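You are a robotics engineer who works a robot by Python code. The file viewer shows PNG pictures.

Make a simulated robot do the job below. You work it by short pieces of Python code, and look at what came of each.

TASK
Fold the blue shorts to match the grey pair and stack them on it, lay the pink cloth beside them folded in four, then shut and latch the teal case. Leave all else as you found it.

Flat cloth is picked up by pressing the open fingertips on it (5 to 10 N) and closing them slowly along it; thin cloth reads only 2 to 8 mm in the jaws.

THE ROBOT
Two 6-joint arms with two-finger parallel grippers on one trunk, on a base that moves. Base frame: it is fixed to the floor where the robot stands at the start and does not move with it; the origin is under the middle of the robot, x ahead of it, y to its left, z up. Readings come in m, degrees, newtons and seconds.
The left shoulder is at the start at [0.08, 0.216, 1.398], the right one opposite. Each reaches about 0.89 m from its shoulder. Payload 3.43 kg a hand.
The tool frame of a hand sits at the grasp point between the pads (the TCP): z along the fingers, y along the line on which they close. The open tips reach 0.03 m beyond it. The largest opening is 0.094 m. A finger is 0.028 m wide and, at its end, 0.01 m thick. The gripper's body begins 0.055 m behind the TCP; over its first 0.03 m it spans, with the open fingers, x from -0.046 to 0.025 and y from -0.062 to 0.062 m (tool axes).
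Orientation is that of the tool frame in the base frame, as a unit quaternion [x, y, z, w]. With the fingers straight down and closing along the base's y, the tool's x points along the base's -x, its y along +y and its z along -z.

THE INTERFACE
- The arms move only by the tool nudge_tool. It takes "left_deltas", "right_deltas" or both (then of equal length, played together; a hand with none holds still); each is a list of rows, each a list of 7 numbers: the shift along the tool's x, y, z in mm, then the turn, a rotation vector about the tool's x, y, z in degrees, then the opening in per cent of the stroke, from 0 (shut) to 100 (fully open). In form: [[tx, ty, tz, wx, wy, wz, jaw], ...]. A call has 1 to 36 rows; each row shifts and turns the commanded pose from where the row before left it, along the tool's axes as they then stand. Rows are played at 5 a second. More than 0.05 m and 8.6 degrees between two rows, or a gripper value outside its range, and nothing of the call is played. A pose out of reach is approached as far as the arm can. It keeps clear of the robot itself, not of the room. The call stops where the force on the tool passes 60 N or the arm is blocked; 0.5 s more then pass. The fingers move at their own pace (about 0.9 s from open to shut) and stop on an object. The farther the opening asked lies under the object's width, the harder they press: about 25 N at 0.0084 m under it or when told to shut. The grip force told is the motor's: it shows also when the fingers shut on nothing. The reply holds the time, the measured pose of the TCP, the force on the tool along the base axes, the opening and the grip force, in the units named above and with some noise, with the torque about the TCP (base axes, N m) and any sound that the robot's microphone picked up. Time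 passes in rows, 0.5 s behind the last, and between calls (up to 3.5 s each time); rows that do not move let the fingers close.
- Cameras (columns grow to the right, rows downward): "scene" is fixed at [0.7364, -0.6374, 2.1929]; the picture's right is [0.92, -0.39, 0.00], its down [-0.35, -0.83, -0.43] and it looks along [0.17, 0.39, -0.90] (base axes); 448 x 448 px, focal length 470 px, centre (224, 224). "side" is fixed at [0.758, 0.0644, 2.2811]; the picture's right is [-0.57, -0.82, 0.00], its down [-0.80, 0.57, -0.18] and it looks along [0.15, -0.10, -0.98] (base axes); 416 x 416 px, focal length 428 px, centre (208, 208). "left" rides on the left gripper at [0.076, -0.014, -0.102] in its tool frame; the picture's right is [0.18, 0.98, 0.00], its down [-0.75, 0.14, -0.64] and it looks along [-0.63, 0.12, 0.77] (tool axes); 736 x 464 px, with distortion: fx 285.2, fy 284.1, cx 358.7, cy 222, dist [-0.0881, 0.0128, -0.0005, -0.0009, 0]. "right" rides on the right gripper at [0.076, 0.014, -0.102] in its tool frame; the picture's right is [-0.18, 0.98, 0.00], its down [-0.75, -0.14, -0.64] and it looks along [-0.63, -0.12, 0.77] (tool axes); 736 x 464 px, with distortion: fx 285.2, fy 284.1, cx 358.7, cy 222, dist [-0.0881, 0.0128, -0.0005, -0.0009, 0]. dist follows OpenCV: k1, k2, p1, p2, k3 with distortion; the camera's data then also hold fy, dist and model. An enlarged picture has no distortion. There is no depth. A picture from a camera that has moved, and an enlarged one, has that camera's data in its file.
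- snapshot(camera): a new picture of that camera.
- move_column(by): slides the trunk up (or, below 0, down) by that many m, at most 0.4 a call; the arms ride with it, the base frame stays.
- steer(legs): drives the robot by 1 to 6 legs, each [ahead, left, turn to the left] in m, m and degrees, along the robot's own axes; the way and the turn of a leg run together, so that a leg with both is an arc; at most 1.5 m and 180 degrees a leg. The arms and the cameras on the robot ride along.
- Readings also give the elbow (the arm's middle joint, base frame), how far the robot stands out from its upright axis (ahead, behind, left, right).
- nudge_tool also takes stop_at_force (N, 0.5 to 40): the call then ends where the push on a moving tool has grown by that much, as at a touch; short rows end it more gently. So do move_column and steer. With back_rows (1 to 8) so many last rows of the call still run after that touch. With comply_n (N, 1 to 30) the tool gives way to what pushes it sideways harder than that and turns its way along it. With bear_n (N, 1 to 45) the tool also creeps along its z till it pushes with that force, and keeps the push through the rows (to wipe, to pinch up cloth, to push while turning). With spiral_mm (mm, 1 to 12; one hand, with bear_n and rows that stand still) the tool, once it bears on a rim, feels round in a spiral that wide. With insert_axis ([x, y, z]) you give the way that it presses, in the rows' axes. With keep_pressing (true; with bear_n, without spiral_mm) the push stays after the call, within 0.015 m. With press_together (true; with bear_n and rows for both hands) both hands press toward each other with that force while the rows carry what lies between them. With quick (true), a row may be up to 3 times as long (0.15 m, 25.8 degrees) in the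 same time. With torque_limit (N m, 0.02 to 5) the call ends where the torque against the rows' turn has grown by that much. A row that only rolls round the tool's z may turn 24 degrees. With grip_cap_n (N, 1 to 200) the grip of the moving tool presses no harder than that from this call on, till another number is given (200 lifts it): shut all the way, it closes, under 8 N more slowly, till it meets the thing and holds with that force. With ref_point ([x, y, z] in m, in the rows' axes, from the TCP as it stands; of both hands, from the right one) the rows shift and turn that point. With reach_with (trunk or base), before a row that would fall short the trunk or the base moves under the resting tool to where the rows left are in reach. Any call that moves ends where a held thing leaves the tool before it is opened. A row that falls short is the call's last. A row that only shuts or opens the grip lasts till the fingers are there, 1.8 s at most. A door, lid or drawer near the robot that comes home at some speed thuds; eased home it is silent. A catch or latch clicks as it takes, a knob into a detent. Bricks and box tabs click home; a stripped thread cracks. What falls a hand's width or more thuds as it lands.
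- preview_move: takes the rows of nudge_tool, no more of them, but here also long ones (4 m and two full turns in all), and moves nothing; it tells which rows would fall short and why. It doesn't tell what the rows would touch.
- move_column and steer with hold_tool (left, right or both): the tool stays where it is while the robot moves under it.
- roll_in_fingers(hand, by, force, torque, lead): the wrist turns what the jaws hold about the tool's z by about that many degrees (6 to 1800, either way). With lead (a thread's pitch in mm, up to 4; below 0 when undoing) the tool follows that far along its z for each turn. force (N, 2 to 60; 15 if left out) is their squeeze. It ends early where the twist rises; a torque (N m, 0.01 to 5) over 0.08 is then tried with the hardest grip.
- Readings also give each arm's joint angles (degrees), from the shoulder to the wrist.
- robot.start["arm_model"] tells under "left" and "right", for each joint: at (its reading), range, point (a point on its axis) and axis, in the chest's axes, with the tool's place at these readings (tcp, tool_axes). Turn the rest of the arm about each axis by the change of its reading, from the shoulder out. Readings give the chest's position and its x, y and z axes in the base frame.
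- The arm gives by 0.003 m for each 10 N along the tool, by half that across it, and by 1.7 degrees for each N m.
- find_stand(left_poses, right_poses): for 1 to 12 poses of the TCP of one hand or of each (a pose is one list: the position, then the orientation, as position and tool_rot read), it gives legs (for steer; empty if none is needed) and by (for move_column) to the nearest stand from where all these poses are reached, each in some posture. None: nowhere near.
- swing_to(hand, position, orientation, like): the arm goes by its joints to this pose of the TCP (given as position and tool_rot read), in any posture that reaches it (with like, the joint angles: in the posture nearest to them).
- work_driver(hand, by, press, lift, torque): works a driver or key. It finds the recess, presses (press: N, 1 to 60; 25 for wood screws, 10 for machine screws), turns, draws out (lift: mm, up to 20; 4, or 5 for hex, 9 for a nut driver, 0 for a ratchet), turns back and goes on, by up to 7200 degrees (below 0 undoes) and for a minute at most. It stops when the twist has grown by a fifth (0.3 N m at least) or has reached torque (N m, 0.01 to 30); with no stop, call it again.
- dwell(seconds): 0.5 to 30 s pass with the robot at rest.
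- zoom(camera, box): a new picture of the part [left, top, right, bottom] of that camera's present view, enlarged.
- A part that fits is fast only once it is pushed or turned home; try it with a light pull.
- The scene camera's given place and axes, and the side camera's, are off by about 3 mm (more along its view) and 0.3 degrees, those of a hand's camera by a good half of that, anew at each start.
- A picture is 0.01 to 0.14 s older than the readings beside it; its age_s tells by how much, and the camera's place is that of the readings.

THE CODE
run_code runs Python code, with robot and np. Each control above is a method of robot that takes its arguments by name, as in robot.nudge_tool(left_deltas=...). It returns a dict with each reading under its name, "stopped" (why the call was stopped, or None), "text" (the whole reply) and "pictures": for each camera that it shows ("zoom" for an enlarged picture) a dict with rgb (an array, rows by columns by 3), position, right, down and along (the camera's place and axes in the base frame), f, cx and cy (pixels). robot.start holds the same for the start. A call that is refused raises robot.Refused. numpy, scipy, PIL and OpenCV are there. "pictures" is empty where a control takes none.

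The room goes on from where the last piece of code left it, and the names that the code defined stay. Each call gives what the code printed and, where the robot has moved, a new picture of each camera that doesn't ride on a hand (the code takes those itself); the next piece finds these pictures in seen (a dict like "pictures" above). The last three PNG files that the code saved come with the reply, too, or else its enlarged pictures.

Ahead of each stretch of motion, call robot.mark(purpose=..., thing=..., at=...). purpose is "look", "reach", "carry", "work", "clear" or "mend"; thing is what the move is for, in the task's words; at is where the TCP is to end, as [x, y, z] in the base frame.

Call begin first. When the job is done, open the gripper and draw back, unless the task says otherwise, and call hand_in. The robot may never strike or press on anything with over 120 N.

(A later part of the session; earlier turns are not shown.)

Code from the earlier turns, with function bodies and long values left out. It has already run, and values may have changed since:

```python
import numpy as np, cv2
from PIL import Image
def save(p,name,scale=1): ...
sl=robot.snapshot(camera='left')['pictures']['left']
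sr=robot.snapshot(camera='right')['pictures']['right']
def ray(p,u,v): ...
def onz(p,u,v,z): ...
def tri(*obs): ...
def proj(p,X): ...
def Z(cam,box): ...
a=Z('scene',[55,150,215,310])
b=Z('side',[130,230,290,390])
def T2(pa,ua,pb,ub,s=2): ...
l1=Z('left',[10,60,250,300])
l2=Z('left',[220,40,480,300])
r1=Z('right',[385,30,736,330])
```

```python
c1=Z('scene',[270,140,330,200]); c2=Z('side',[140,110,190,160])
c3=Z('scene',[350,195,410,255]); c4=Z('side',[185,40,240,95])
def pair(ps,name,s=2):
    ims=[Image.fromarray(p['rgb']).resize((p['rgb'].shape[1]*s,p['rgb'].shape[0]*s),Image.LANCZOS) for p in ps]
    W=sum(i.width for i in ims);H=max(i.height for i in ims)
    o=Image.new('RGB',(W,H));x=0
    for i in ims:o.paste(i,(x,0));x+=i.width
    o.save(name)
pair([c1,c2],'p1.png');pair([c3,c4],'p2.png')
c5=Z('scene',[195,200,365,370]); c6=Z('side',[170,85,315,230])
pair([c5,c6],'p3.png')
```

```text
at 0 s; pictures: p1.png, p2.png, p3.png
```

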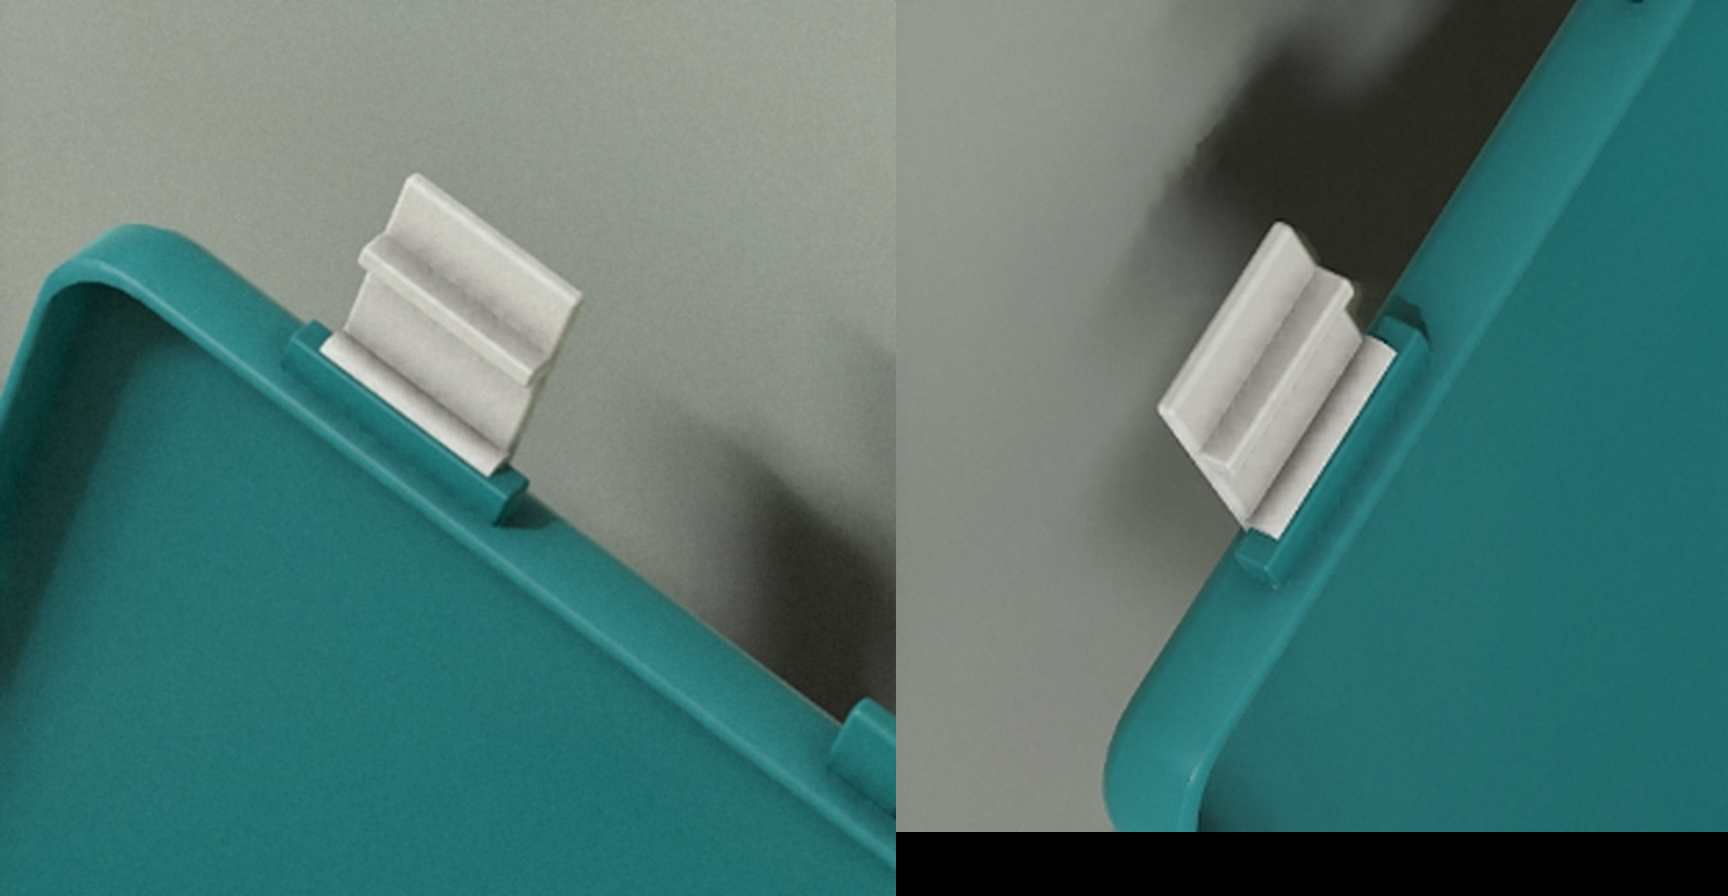

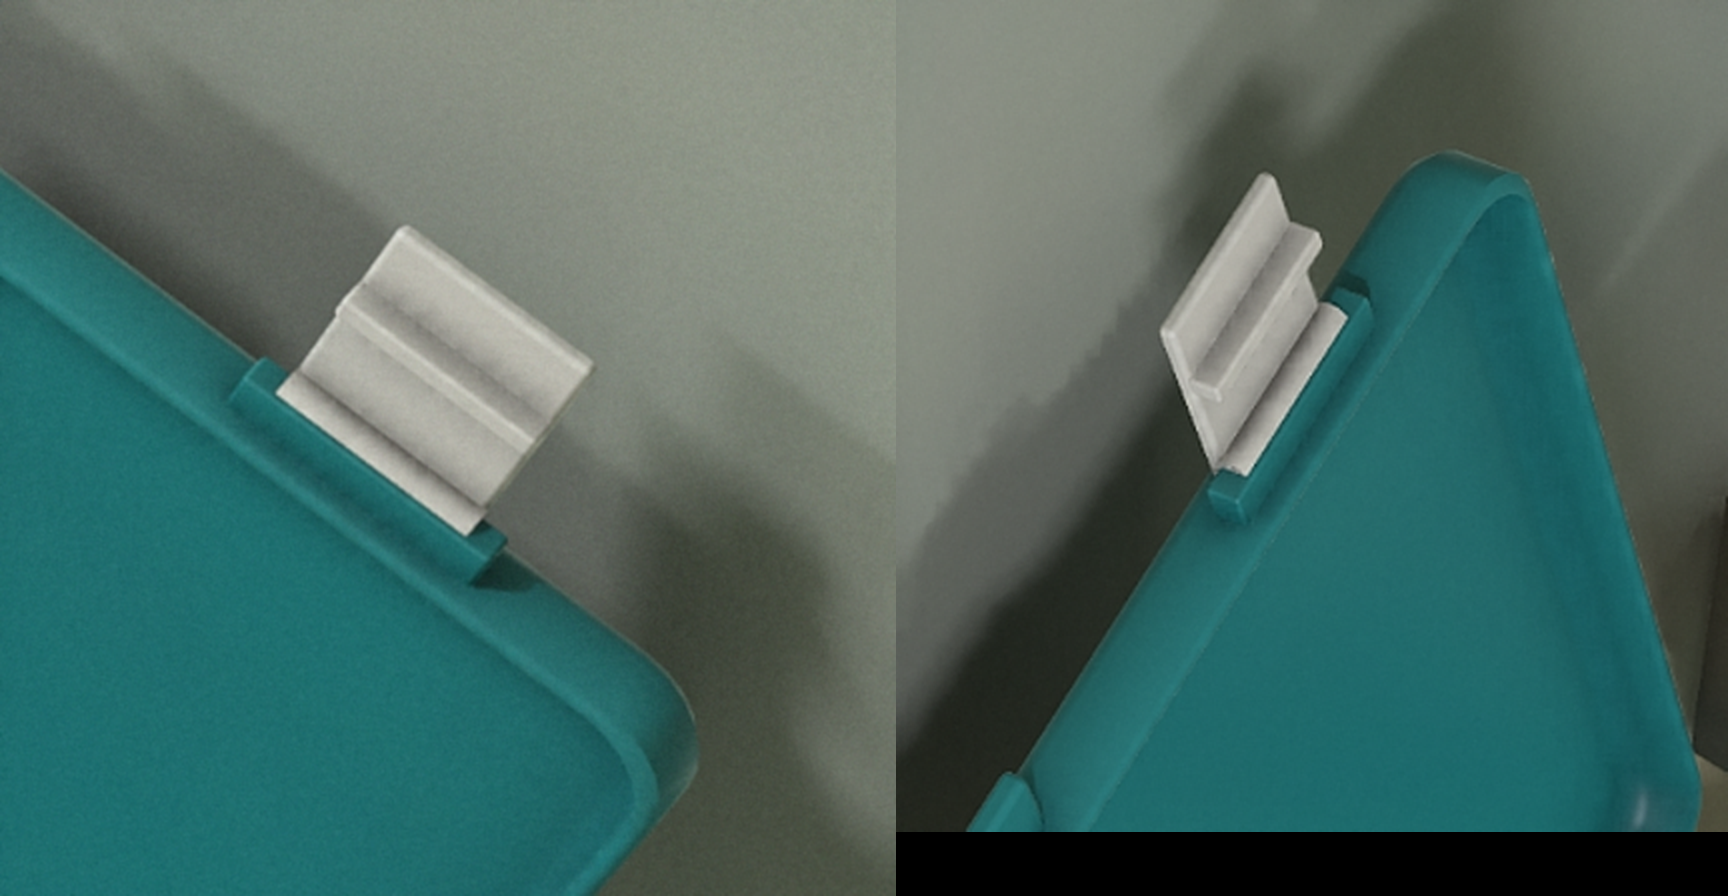

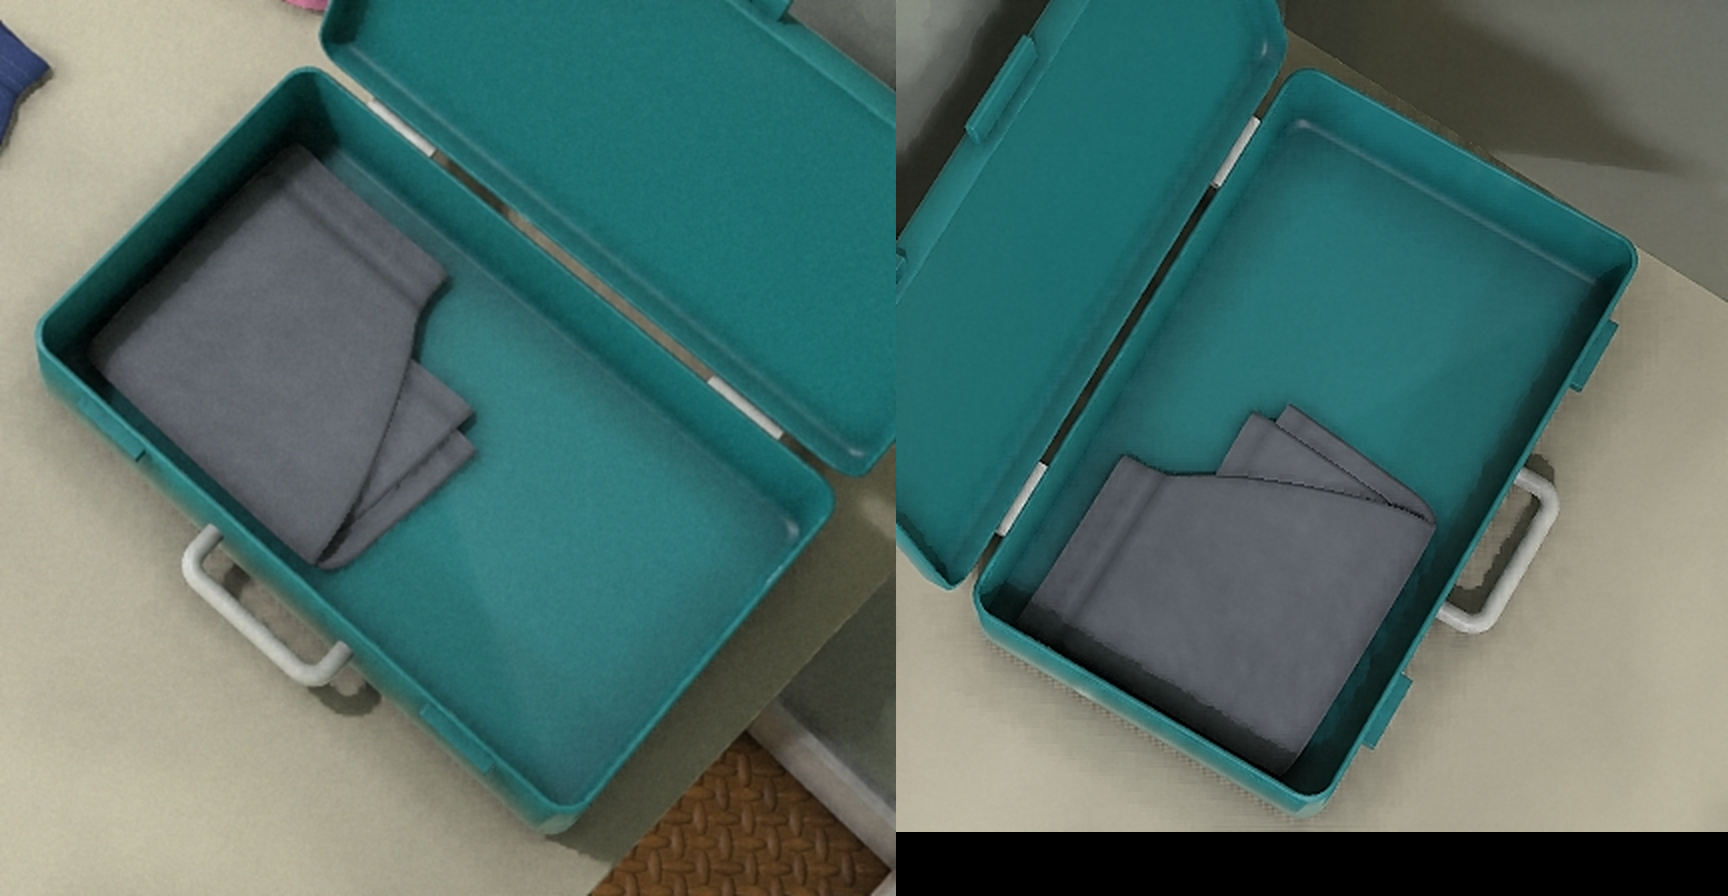

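```python
from scipy.optimize import least_squares
from scipy.spatial.transform import Rotation as Rot
h=lambda u,v,s=2:((u+.5)/s-.5,(v+.5)/s-.5)
OB={
'wL':[('scene',a,549,75),('side',b,57,381),('right',r1,1217,713)],
'wR':[('scene',a,837,351),('side',b,286,47)],
'hemRo':[('scene',a,510,815),('side',b,759,214),('left',l1,317,465),('right',r1,376,560)],
'hemRi':[('scene',a,296,583),('side',b,603,459),('left',l1,908,346),('right',r1,821,352)],
'hemLi':[('scene',a,239,518),('side',b,557,532),('left',l1,1087,311),('right',r1,986,274)],
'crotch':[('scene',a,441,413),('side',b,416,383),('right',r1,913,546),('left',l1,1194,666)],
'y':[('scene',a,628,260),('side',b,236,258),('right',r1,925,725)],
'lat1a':[('scene',c1,413,174),('side',c2,1159-896,408)],
'lat1b':[('scene',c1,583,295),('side',c2,1282-896,222)],
'lat1ha':[('scene',c1,321,348),('side',c2,1278-896,538)],
'lat1hb':[('scene',c1,490,475),('side',c2,1396-896,353)],
'lat2a':[('scene',c3,404,226),('side',c4,1162-896,331)],
'lat2b':[('scene',c3,594,364),('side',c4,1268-896,173)],
'lat2ha':[('scene',c3,277,391),('side',c4,1246-896,475)],
'lat2hb':[('scene',c3,467,535),('side',c4,1347-896,316)],
'h1a':[('scene',c5,371,101),('side',c6,1002-896,533)],
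'h1b':[('scene',c5,434,152),('side',c6,1044-896,464)],
'h2a':[('scene',c5,711,380),('side',c6,1215-896,186)],
'h2b':[('scene',c5,781,435),('side',c6,1256-896,118)],
'gw':[('scene',c5,446,276),('side',c6,1127-896,457)],
'gh1':[('scene',c5,474,412),('side',c6,1255-896,412)],
'gh2':[('scene',c5,475,452),('side',c6,1289-896,404)],
'gf':[('scene',c5,317,563),('side',c6,1436-896,522)],
'cat1b':[('scene',c5,136,459),('side',c6,1412-896,681)],
'cat2b':[('scene',c5,486,773),('side',c6,1617-896,324)],
}
cams=['scene','side','left','right']
def corr(p,c):
    q=dict(p);R=Rot.from_rotvec(c[3:]).as_matrix()
    q['position']=np.asarray(p['position'])+c[:3]
    for k in('right','down','along'):q[k]=R@np.asarray(p[k])
    return q
names=list(OB)
X0=np.array([tri(*[(p,*h(u,v)) for _,p,u,v in OB[n]])[0] for n in names])
def res(x):
    C=x[:24].reshape(4,6);X=x[24:].reshape(-1,3);r=[]
    for i,n in enumerate(names):
        for cn,p,u,v in OB[n]:
            o,d=ray(corr(p,C[cams.index(cn)]),*h(u,v));D=X[i]-o
            r+=list((D-d*(D@d))/0.001)
    for j in range(4):
        s=1 if j<2 else .6
        r+=list(C[j,:3]/(0.0035*s))+list(C[j,3:]/(np.radians(.3)*s))
    # level hinge, level latches
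    I=names.index
    r+=[(X[I('h1a'),2]-X[I('h2b'),2])/.001,(X[I('lat1ha'),2]-X[I('lat2hb'),2])/.001]
    zs=X[[I(n) for n in('wL','wR','hemRo','hemRi','hemLi','crotch')],2]; r+=list((zs-zs.mean())/.002)
    return np.array(r)
S=least_squares(res,np.r_[np.zeros(24),X0.ravel()])
CC=dict(zip(cams,S.x[:24].reshape(4,6)));PT=dict(zip(names,S.x[24:].reshape(-1,3)))
for k,v in CC.items():print(k,v[:3]*1000,np.degrees(v[3:]))
for n in names:print(n,PT[n],tri(*[(corr(p,CC[c]),*h(u,v)) for c,p,u,v in OB[n]])[1])
```

```text
scene [-1.2836 -0.5692  1.1888] [-0.1579  0.3145  0.1705]
side [ 0.3327  0.4586 -0.465 ] [ 0.169  -0.0566 -0.2147]
left [-0.5441 -1.3712  0.1955] [ 0.0017  0.0149 -0.1224]
right [ 0.8864  1.411  -0.4561] [-0.1897  0.1567  0.1486]
wL [0.847  0.2907 0.7742] [1.3, 1.0, 0.6]
wR [0.9424 0.0407 0.7679] [0.2, 0.2]
hemRo [ 0.6664 -0.1554  0.7677] [0.8, 0.6, 0.6, 0.5]
hemRi [0.5967 0.0253 0.7653] [0.2, 0.3, 0.3, 0.2]
hemLi [0.5769 0.0768 0.7656] [0.9, 0.5, 0.7, 0.8]
crotch [0.7081 0.0976 0.7632] [0.2, 0.1, 0.5, 0.3]
y [0.8462 0.1494 0.7656] [1.2, 1.0, 0.5]
lat1a [ 1.1913 -0.0559  1.1241] [0.4, 0.4]
lat1b [ 1.2067 -0.0917  1.1256] [0.0, 0.0]
lat1ha [ 1.1738 -0.0634  1.0868] [0.1, 0.1]
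lat1hb [ 1.1903 -0.0997  1.0864] [0.2, 0.2]
lat2a [ 1.2973 -0.2929  1.1244] [0.1, 0.1]
lat2b [ 1.3122 -0.3285  1.1261] [0.2, 0.2]
lat2ha [ 1.2798 -0.3002  1.0872] [0.1, 0.1]
lat2hb [ 1.2963 -0.3368  1.0868] [0.1, 0.1]
h1a [ 1.1025 -0.0898  0.8381] [0.3, 0.3]
h1b [ 1.1231 -0.1354  0.8385] [0.2, 0.2]
h2a [ 1.2097 -0.3262  0.8329] [0.1, 0.1]
h2b [ 1.2294 -0.372   0.838 ] [0.3, 0.3]
gw [ 1.1123 -0.19    0.7743] [0.0, 0.0]
gh1 [ 1.0904 -0.2746  0.7709] [0.3, 0.3]
gh2 [ 1.082  -0.2963  0.7667] [0.7, 0.7]
gf [ 0.9642 -0.3238  0.7781] [0.2, 0.2]
cat1b [ 0.8859 -0.2398  0.8294] [0.2, 0.2]
cat2b [ 0.9928 -0.4766  0.8309] [0.5, 0.5]
at 0 s; pictures: none, as the robot has not moved
```

```python
def ZC(cam,box): return corr(Z(cam,box),CC[cam]) if cam in('scene','side') else Z(cam,box)
def SN(cam):
    p=robot.snapshot(camera=cam)['pictures'][cam]
    return corr(p,CC[cam]) if cam in('scene','side') else p
TH=np.radians(22.0)
def setframe(t):
    global TH,EU,EV
    TH=t;EU=np.array([np.cos(TH),np.sin(TH),0]);EV=np.array([-np.sin(TH),np.cos(TH),0])
setframe(TH)
def W(u,v,z): return u*EU+v*EV+np.array([0,0,z])
def UV(X): X=np.asarray(X);return np.array([X@EU,X@EV,X[2]])
def ortho(cam,u0,u1,v0,v1,z,ppm=1500,grid=0.05,tiles=1,name=None,pts=()):
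    # picture: up = +U, left = +V
    H=int((u1-u0)*ppm);Wd=int((v1-v0)*ppm)
    uu=u1-(np.arange(H)+.5)/ppm;vv=v1-(np.arange(Wd)+.5)/ppm
    P=uu[:,None,None]*EU+vv[None,:,None]*EV+np.array([0,0,z])
    out=np.zeros((H,Wd,3),np.uint8)
    if isinstance(cam,dict):
        q=proj(cam,P).astype(np.float32);out=cv2.remap(cam['rgb'],q[...,0],q[...,1],cv2.INTER_CUBIC)
    else:
        base=corr(robot.start['pictures'][cam],CC[cam]);N=base['rgb'].shape[0]
        for i in range(tiles):
            for j in range(tiles):
                sl_=(slice(i*H//tiles,(i+1)*H//tiles),slice(j*Wd//tiles,(j+1)*Wd//tiles))
                q=proj(base,P[sl_]);lo=np.clip(q.reshape(-1,2).min(0)-2,0,N-8);hi=np.clip(q.reshape(-1,2).max(0)+3,8,N)
                p=ZC(cam,[lo[0],lo[1],hi[0],hi[1]]);q=proj(p,P[sl_]).astype(np.float32)
                out[sl_]=cv2.remap(p['rgb'],q[...,0],q[...,1],cv2.INTER_CUBIC)
    raw=out.copy()
    if grid:
        ov=out.copy()
        for u in np.arange(np.ceil(u0/grid)*grid,u1,grid):
            y=int((u1-u)*ppm);cv2.line(ov,(0,y),(Wd,y),(255,255,0),1)
        for v in np.arange(np.ceil(v0/grid)*grid,v1,grid):
            x=int((v1-v)*ppm);cv2.line(ov,(x,0),(x,H),(255,255,0),1)
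        out=cv2.addWeighted(ov,.3,out,.7,0)
        for u in np.arange(np.ceil(u0/grid)*grid,u1,grid):
            y=int((u1-u)*ppm);cv2.putText(out,'%.2f'%u,(2,y-2),0,.42,(255,0,0),1,cv2.LINE_AA)
        for v in np.arange(np.ceil(v0/grid)*grid,v1,grid):
            x=int((v1-v)*ppm);cv2.putText(out,'%.2f'%v,(x+2,12),0,.42,(255,0,0),1,cv2.LINE_AA)
    for pu,pv in pts: cv2.circle(out,(int((v1-pv)*ppm),int((u1-pu)*ppm)),4,(0,255,0),1,cv2.LINE_AA)
    if name: Image.fromarray(out).save(name)
    return raw
ortho('scene',0.45,1.25,-0.95,0.25,0.763,ppm=1200,tiles=3,name='o1.png');ortho('side',0.45,1.25,-0.95,0.25,0.763,ppm=1200,tiles=3,name='o2.png')
for n in names:print(n,UV(PT[n]))
```

```text
wL [ 0.8942 -0.0478  0.7742]
wR [ 0.8891 -0.3153  0.7679]
hemRo [ 0.5596 -0.3937  0.7677]
hemRi [ 0.5627 -0.2001  0.7653]
hemLi [ 0.5637 -0.1449  0.7656]
crotch [ 0.6931 -0.1747  0.7632]
y [ 0.8406 -0.1785  0.7656]
lat1a [ 1.0836 -0.4981  1.1241]
lat1b [ 1.0845 -0.537   1.1256]
lat1ha [ 1.0646 -0.4985  1.0868]
lat1hb [ 1.0663 -0.5383  1.0864]
lat2a [ 1.0931 -0.7576  1.1244]
lat2b [ 1.0936 -0.7961  1.1261]
lat2ha [ 1.0742 -0.7578  1.0872]
lat2hb [ 1.0758 -0.7978  1.0868]
h1a [ 0.9886 -0.4962  0.8381]
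h1b [ 0.9906 -0.5462  0.8385]
h2a [ 0.9995 -0.7556  0.8329]
h2b [ 1.0006 -0.8054  0.838 ]
gw [ 0.9602 -0.5928  0.7743]
gh1 [ 0.9081 -0.6631  0.7709]
gh2 [ 0.8922 -0.6801  0.7667]
gf [ 0.7727 -0.6614  0.7781]
cat1b [ 0.7316 -0.5542  0.8294]
cat2b [ 0.742  -0.8138  0.8309]
at 0 s; pictures: o1.png, o2.png
```

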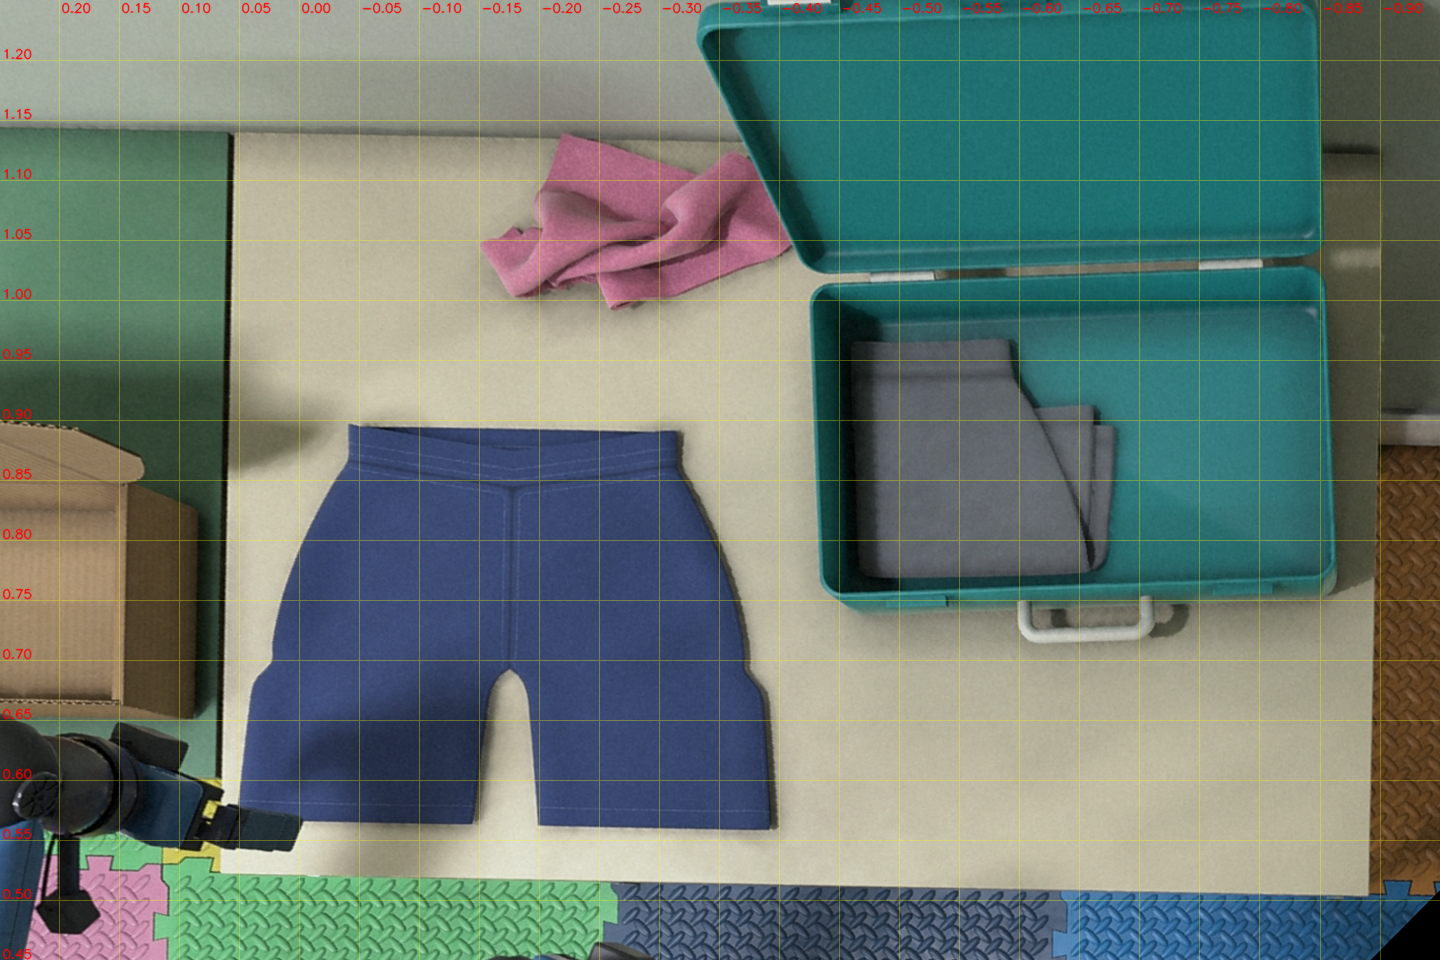

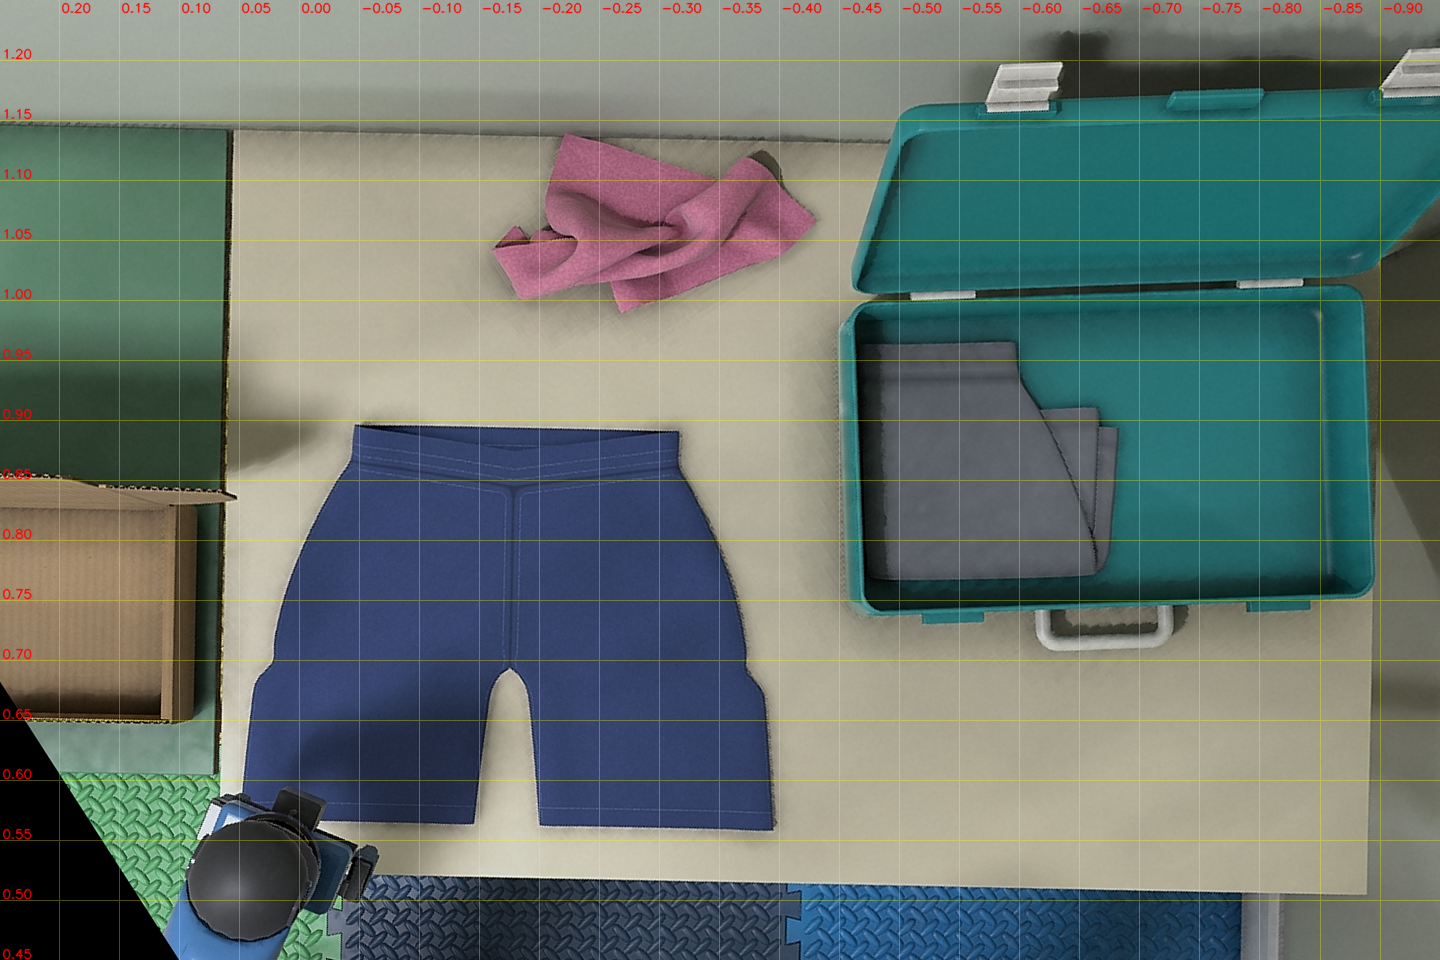

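```python
setframe(np.radians(20.9))
ortho('side',-0.6,1.0,-1.3,0.6,0.0,ppm=600,grid=0.1,tiles=2,name='o2.png');ortho('scene',-0.6,1.0,-1.3,0.6,0.0,ppm=600,grid=0.1,tiles=2,name='o1.png')
AM=robot.start['arm_model']
def fk(side,q,full=False):
    m=AM[side];R=np.eye(3);t=np.zeros(3);P=[];Ax=[]
    for i in range(7):
        p=np.array(m['point'][i]);ax=np.array(m['axis'][i])
        P.append(R@p+t);Ax.append(R@ax)
        if i==2: continue
        Ri=Rot.from_rotvec(ax/np.linalg.norm(ax)*np.radians(q[i]-m['at'][i])).as_matrix()
        t=R@(p-Ri@p)+t;R=R@Ri
    pos=R@np.array(m['tcp'])+t;Rt=R@np.array(m['tool_axes']).T
    return (pos,Rt,np.array(P),np.array(Ax)) if full else (pos,Rt)
for s in('left','right'):
    print(fk(s,robot.start[s+'_joint angles']))
# table legs seen in the hand cameras
print('leg foot R',UV(onz(l1,*h(700,135),0)), UV(onz(sr,*h(407,212,1.5),0)))
print('leg foot L',UV(onz(r1,*h(725,8),0)),UV(onz(sl,*h(565,32,1.5),0)))
print('green legs',UV(onz(sl,*h(897,25,1.5),0)),UV(onz(sl,*h(912,78,1.5),0)))
print('lamp',UV(onz(sr,*h(300,27,1.5),0.02)))
print('wall',UV(onz(sr,*h(130,20,1.5),0)),UV(onz(sr,*h(355,250,1.5),0)))
```

```text
(array([ 0.5324,  0.1942, -0.4831]), array([[-1.    , -0.0018,  0.0021],
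       [-0.0018,  1.    , -0.0001],
       [-0.0021, -0.0001, -1.    ]]))
(array([ 0.5205, -0.1817, -0.4507]), array([[-1.    , -0.0018,  0.002 ],
       [-0.0018,  1.    ,  0.0001],
       [-0.002 ,  0.0001, -1.    ]]))
leg foot R [ 0.57   -0.8416  0.    ] [ 0.5714 -0.8487  0.    ]
leg foot L [0.6499 0.1036 0.    ] [0.5611 0.0483 0.    ]
green legs [0.6401 0.7351 0.    ] [0.7496 0.801  0.    ]
lamp [ 0.1351 -0.7514  0.02  ]
wall [-0.0954 -1.0584  0.    ] [ 0.5775 -1.0501  0.    ]
at 0 s; pictures: o2.png, o1.png
```

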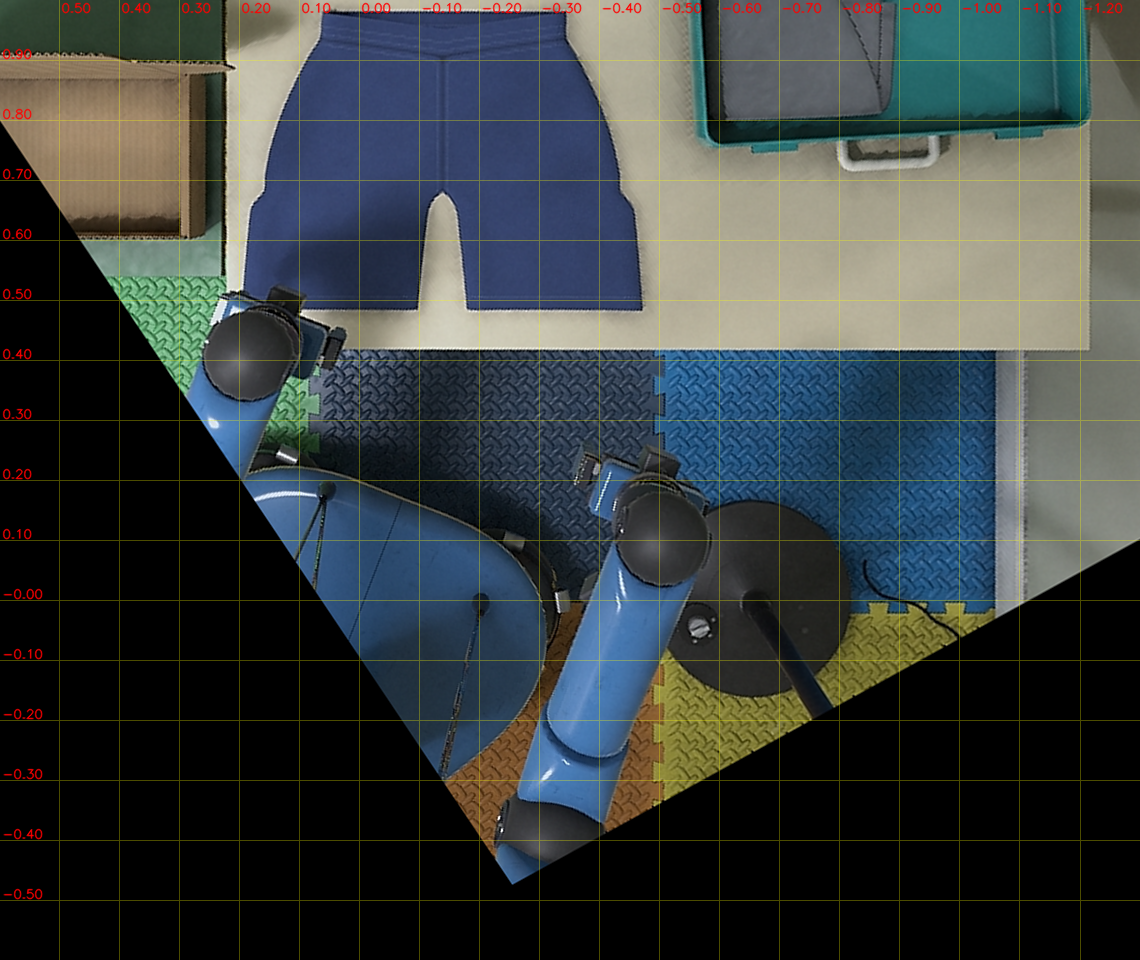

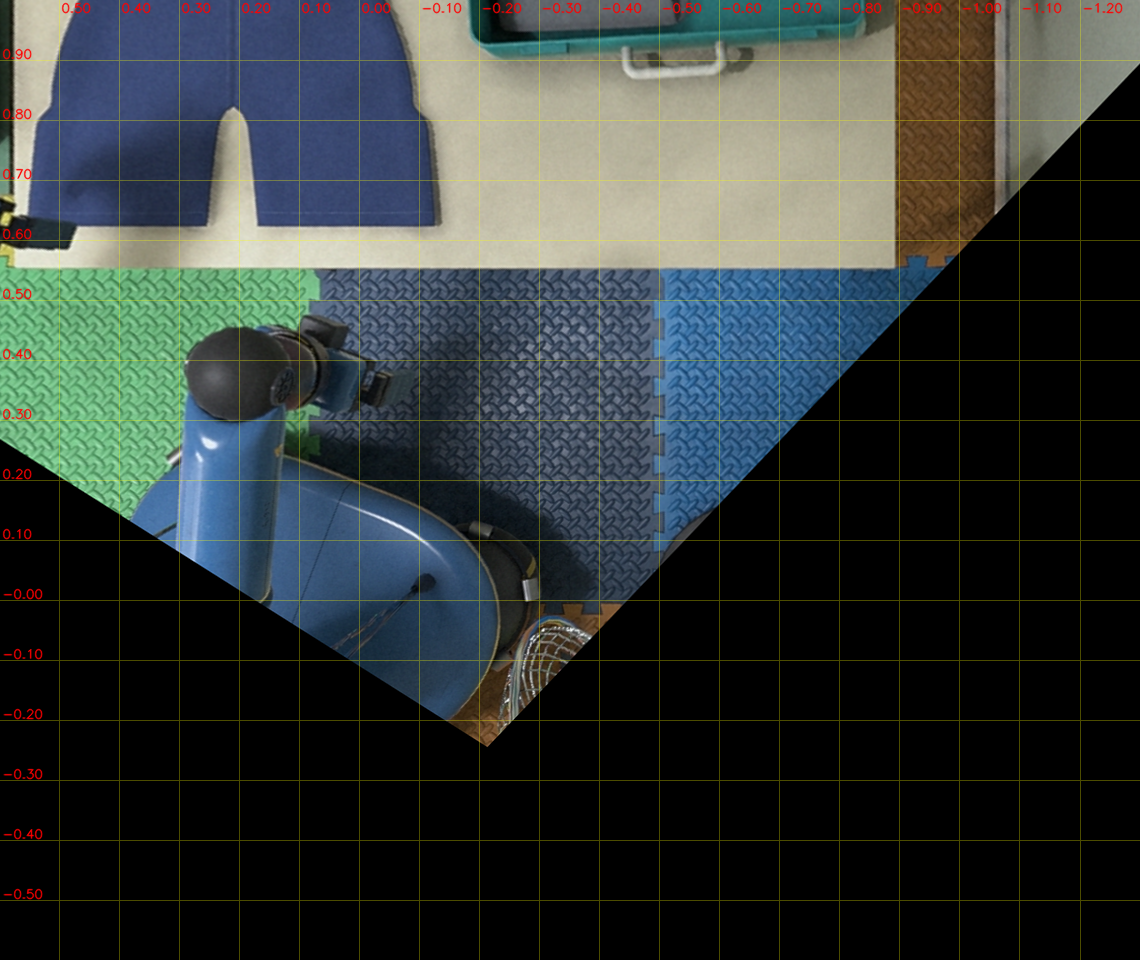

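```python
d1=ZC('scene',[10,40,150,180]); d2=ZC('side',[70,316,190,416]); pair([d1,d2],'p1.png')
d3=ZC('scene',[0,328,120,448]); d4=ZC('side',[300,240,416,400]); pair([d3,d4],'p2.png')
```

```text
at 0 s; pictures: p1.png, p2.png
```

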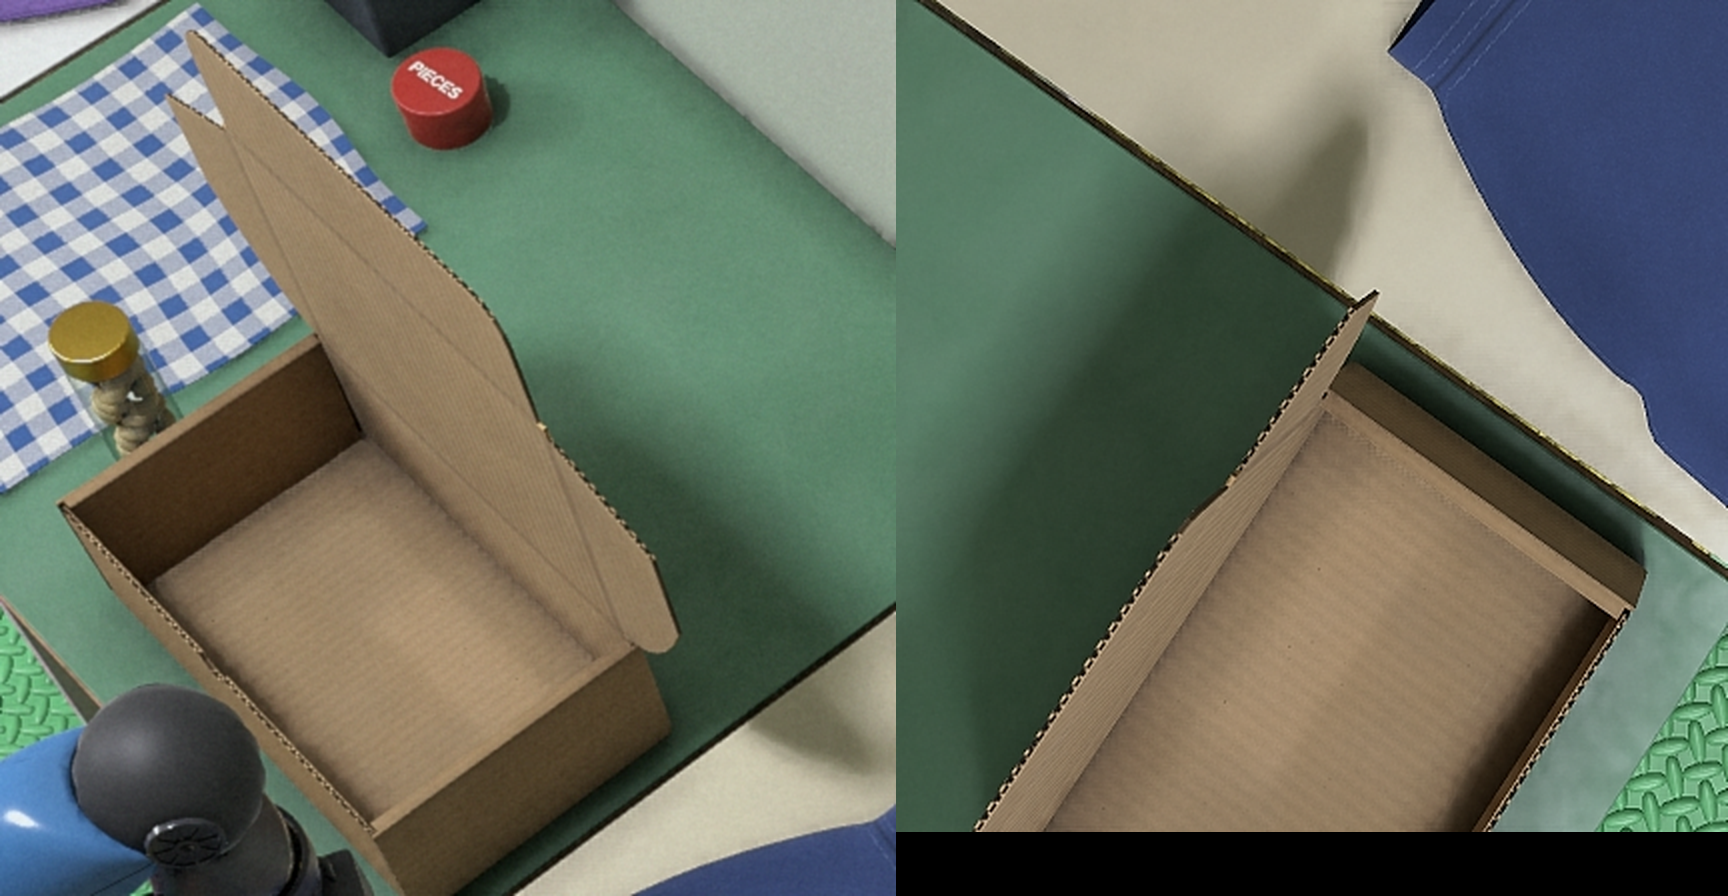

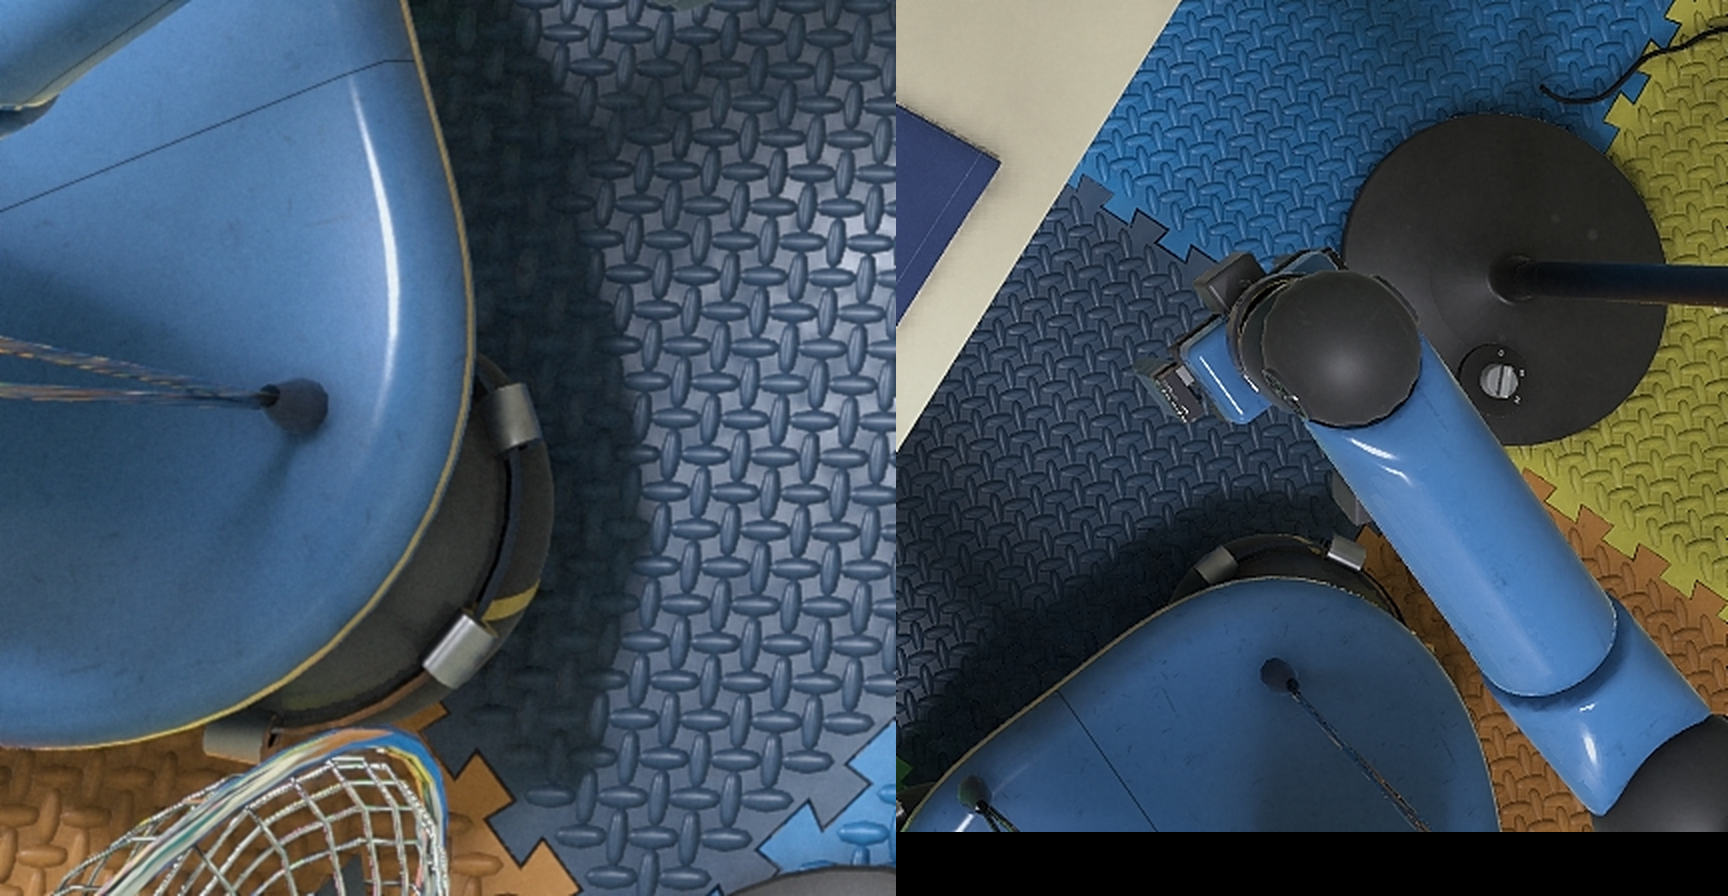

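```python
for n,ua,ub in [('lid top R',(483,298),(1187-896,523)),('lid R',(540,427),(1228-896,487)),('flap tip',(676,640),(1377-896,291)),('box rim back',(630,645),(1325-896,396)),('box rim front',(376,832),(1628-896,612))]:
    X,e=T2(d1,ua,d2,ub);print(n,UV(X),e)
def Rtool(yaw,pitch=0,roll=0):
    # table frame: yaw 0 = camera toward -U, jaws along V. pitch>0: fingers lean to +U. roll>0: fingers lean to +V (both about table axes)
    R0=np.diag([-1.,1,-1])
    return (Rot.from_euler('z',TH)*Rot.from_euler('x',roll,degrees=True)*Rot.from_euler('y',-pitch,degrees=True)*Rot.from_euler('z',yaw,degrees=True)).as_matrix()@R0
def chest(stand):
    u,v,hd,zc=stand
    return W(u,v,zc),Rot.from_euler('z',TH+np.radians(hd)).as_matrix()
L1=np.linalg.norm(np.array(AM['left']['point'][3])-np.array(AM['left']['point'][1]));L2=np.linalg.norm(np.array(AM['left']['point'][5])-np.array(AM['left']['point'][3]));L3=0.205
print(L1,L2)
def armgeo(side,stand,p,R):
    c,Rc=chest(stand);sh=c+Rc@np.array([.0797,.2156 if side=='left' else -.2156,0])
    w=p-R[:,2]*L3;d=w-sh;D=np.linalg.norm(d);hd=np.array([d[0],d[1],0]);H=np.linalg.norm(hd);hd/=H
    Dc=min(D,L1+L2-1e-6)
    al=np.arctan2(d[2],H)-np.arccos((L1**2+Dc**2-L2**2)/(2*L1*Dc))
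    e=sh+L1*(hd*np.cos(al)+np.array([0,0,np.sin(al)]))
    fa=(w-e)/np.linalg.norm(w-e)
    wp=np.degrees(np.arccos(fa@R[:,2]));yaw=np.degrees(np.arctan2((Rc.T@hd)[1],(Rc.T@hd)[0]))
    return dict(sh=sh,e=e,w=w,D=D,wp=wp,yaw=yaw,p=p,R=R,sp=90+np.degrees(al))
def balls(g):
    B=[]
    for t in np.linspace(0,1,7):B.append([*(g['sh']+(g['e']-g['sh'])*t),.055])
    for t in np.linspace(0,1,8):B.append([*(g['e']+(g['w']-g['e'])*t),.046])
    for x,y,z,r in[(0,0,-.16,.042),(-.01,0,-.11,.045),(-.01,.035,-.075,.035),(-.01,-.035,-.075,.035),(.076,0,-.105,.03),(0,.02,-.02,.018),(0,-.02,-.02,.018),(0,0,.015,.018)]:
        B.append([*(g['p']+g['R']@np.array([x,y,z])),r])
    return np.array(B)
def gap(A,B): return (np.linalg.norm(A[:,None,:3]-B[None,:,:3],axis=2)-A[:,None,3]-B[None,:,3]).min()
def boxgap(B,lo,hi):
    P=np.c_[B[:,:3]@EU,B[:,:3]@EV,B[:,2]];return (np.linalg.norm(P-np.clip(P,lo,hi),axis=1)-B[:,3]).min()
def roomgap(B):
    fan=(np.linalg.norm(B[:,:3]-W(0,-.65,1.05),axis=1)-.27-B[:,3]).min()
    return dict(box=min(boxgap(B,[.66,.11,0],[.85,.5,.88]),boxgap(B,[.81,.11,0],[.85,.5,1.09]),boxgap(B,[.81,.055,.88],[.85,.12,1.04])),wall=(1.138-B[:,:3]@EU-B[:,3]).min(),fan=fan,lid=boxgap(B,[1.0,-.87,.84],[1.1,-.42,1.1]))
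ZT=0.762
best=[]
for far in('left','right'):
  near='right' if far=='left' else 'left'
  for hd in (range(-60,1,10) if far=='left' else range(0,61,10)):
    for u in np.arange(0.15,0.41,.05):
      for v in np.arange(-.5,.21,.05):
        for zc in(1.25,1.32,1.40):
          st=(u,v,hd,zc);sc=1;gm=1
          for t in (0,1,.5):
            pf=W(.855,-.045-.23*t,ZT+.03+.1*np.sin(np.pi*t));pn=W(.6,.04-.39*t,ZT+.03+.16*np.sin(np.pi*t))
            gf=armgeo(far,st,pf,Rtool(0,15,20*t));gn=armgeo(near,st,pn,Rtool(0,0,20*t))
            sc=min(sc,.672-gf['D'],.672-gn['D'],(112-max(gf['wp'],gn['wp']))*.005,(100-max(abs(gf['yaw']),abs(gn['yaw'])))*.005)
            if sc<0:break
            Bf,Bn=balls(gf),balls(gn);gm=min(gm,gap(Bf,Bn),*roomgap(np.r_[Bf,Bn]).values())
          if sc>=0:best.append((round(gm,3),round(sc,3),far,np.round(st,2).tolist()))
best.sort(reverse=True)
for far in('left','right'):
    for b_ in [x for x in best if x[2]==far][:14]:print(b_)
```

```text
lid top R [0.8191 0.1128 1.1124] [1.6, 1.6]
lid R [0.8227 0.1195 1.0112] [0.0, 0.0]
flap tip [0.8218 0.0413 0.914 ] [1.7, 1.7]
box rim back [0.8204 0.1053 0.8445] [0.5, 0.5]
box rim front [0.6509 0.1046 0.8444] [0.7, 0.7]
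0.3642399621128906 0.3197367041801739
(np.float64(-0.026), np.float64(0.008), 'left', [0.4, -0.0, -40.0, 1.4])
(np.float64(-0.038), np.float64(0.005), 'left', [0.4, -0.0, -50.0, 1.4])
(np.float64(-0.046), np.float64(0.022), 'left', [0.4, -0.05, -30.0, 1.4])
(np.float64(-0.047), np.float64(0.001), 'left', [0.35, -0.0, -40.0, 1.4])
(np.float64(-0.049), np.float64(0.012), 'left', [0.4, -0.05, -60.0, 1.4])
(np.float64(-0.05), np.float64(0.008), 'left', [0.35, 0.05, -60.0, 1.4])
(np.float64(-0.051), np.float64(0.004), 'left', [0.4, -0.0, -60.0, 1.4])
(np.float64(-0.052), np.float64(0.016), 'left', [0.4, -0.05, -40.0, 1.4])
(np.float64(-0.053), np.float64(0.013), 'left', [0.4, -0.05, -50.0, 1.4])
(np.float64(-0.058), np.float64(0.014), 'left', [0.4, -0.1, -50.0, 1.4])
(np.float64(-0.058), np.float64(0.01), 'left', [0.35, -0.0, -50.0, 1.4])
(np.float64(-0.059), np.float64(0.024), 'left', [0.4, -0.1, -40.0, 1.4])
(np.float64(-0.059), np.float64(0.014), 'left', [0.35, -0.0, -60.0, 1.4])
(np.float64(-0.06), np.float64(0.029), 'left', [0.4, -0.15, -10.0, 1.4])
(np.float64(0.012), np.float64(0.007), 'right', [0.4, -0.5, 60.0, 1.4])
(np.float64(0.002), np.float64(0.012), 'right', [0.4, -0.45, 50.0, 1.4])
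(np.float64(-0.011), np.float64(0.019), 'right', [0.4, -0.45, 60.0, 1.4])
(np.float64(-0.011), np.float64(0.003), 'right', [0.4, -0.4, 40.0, 1.4])
(np.float64(-0.021), np.float64(0.005), 'right', [0.4, -0.4, 50.0, 1.4])
(np.float64(-0.033), np.float64(0.025), 'right', [0.35, -0.45, 60.0, 1.4])
(np.float64(-0.036), np.float64(0.011), 'right', [0.4, -0.4, 60.0, 1.4])
(np.float64(-0.042), np.float64(0.01), 'right', [0.35, -0.4, 50.0, 1.4])
(np.float64(-0.044), np.float64(0.004), 'right', [0.4, -0.35, 60.0, 1.4])
(np.float64(-0.051), np.float64(0.02), 'right', [0.35, -0.4, 60.0, 1.4])
(np.float64(-0.052), np.float64(0.004), 'right', [0.35, -0.35, 50.0, 1.4])
(np.float64(-0.053), np.float64(0.011), 'right', [0.3, -0.4, 50.0, 1.4])
(np.float64(-0.055), np.float64(0.015), 'right', [0.3, -0.4, 60.0, 1.4])
(np.float64(-0.055), np.float64(0.013), 'right', [0.35, -0.35, 60.0, 1.4])
at 0 s; pictures: none, as the robot has not moved
```

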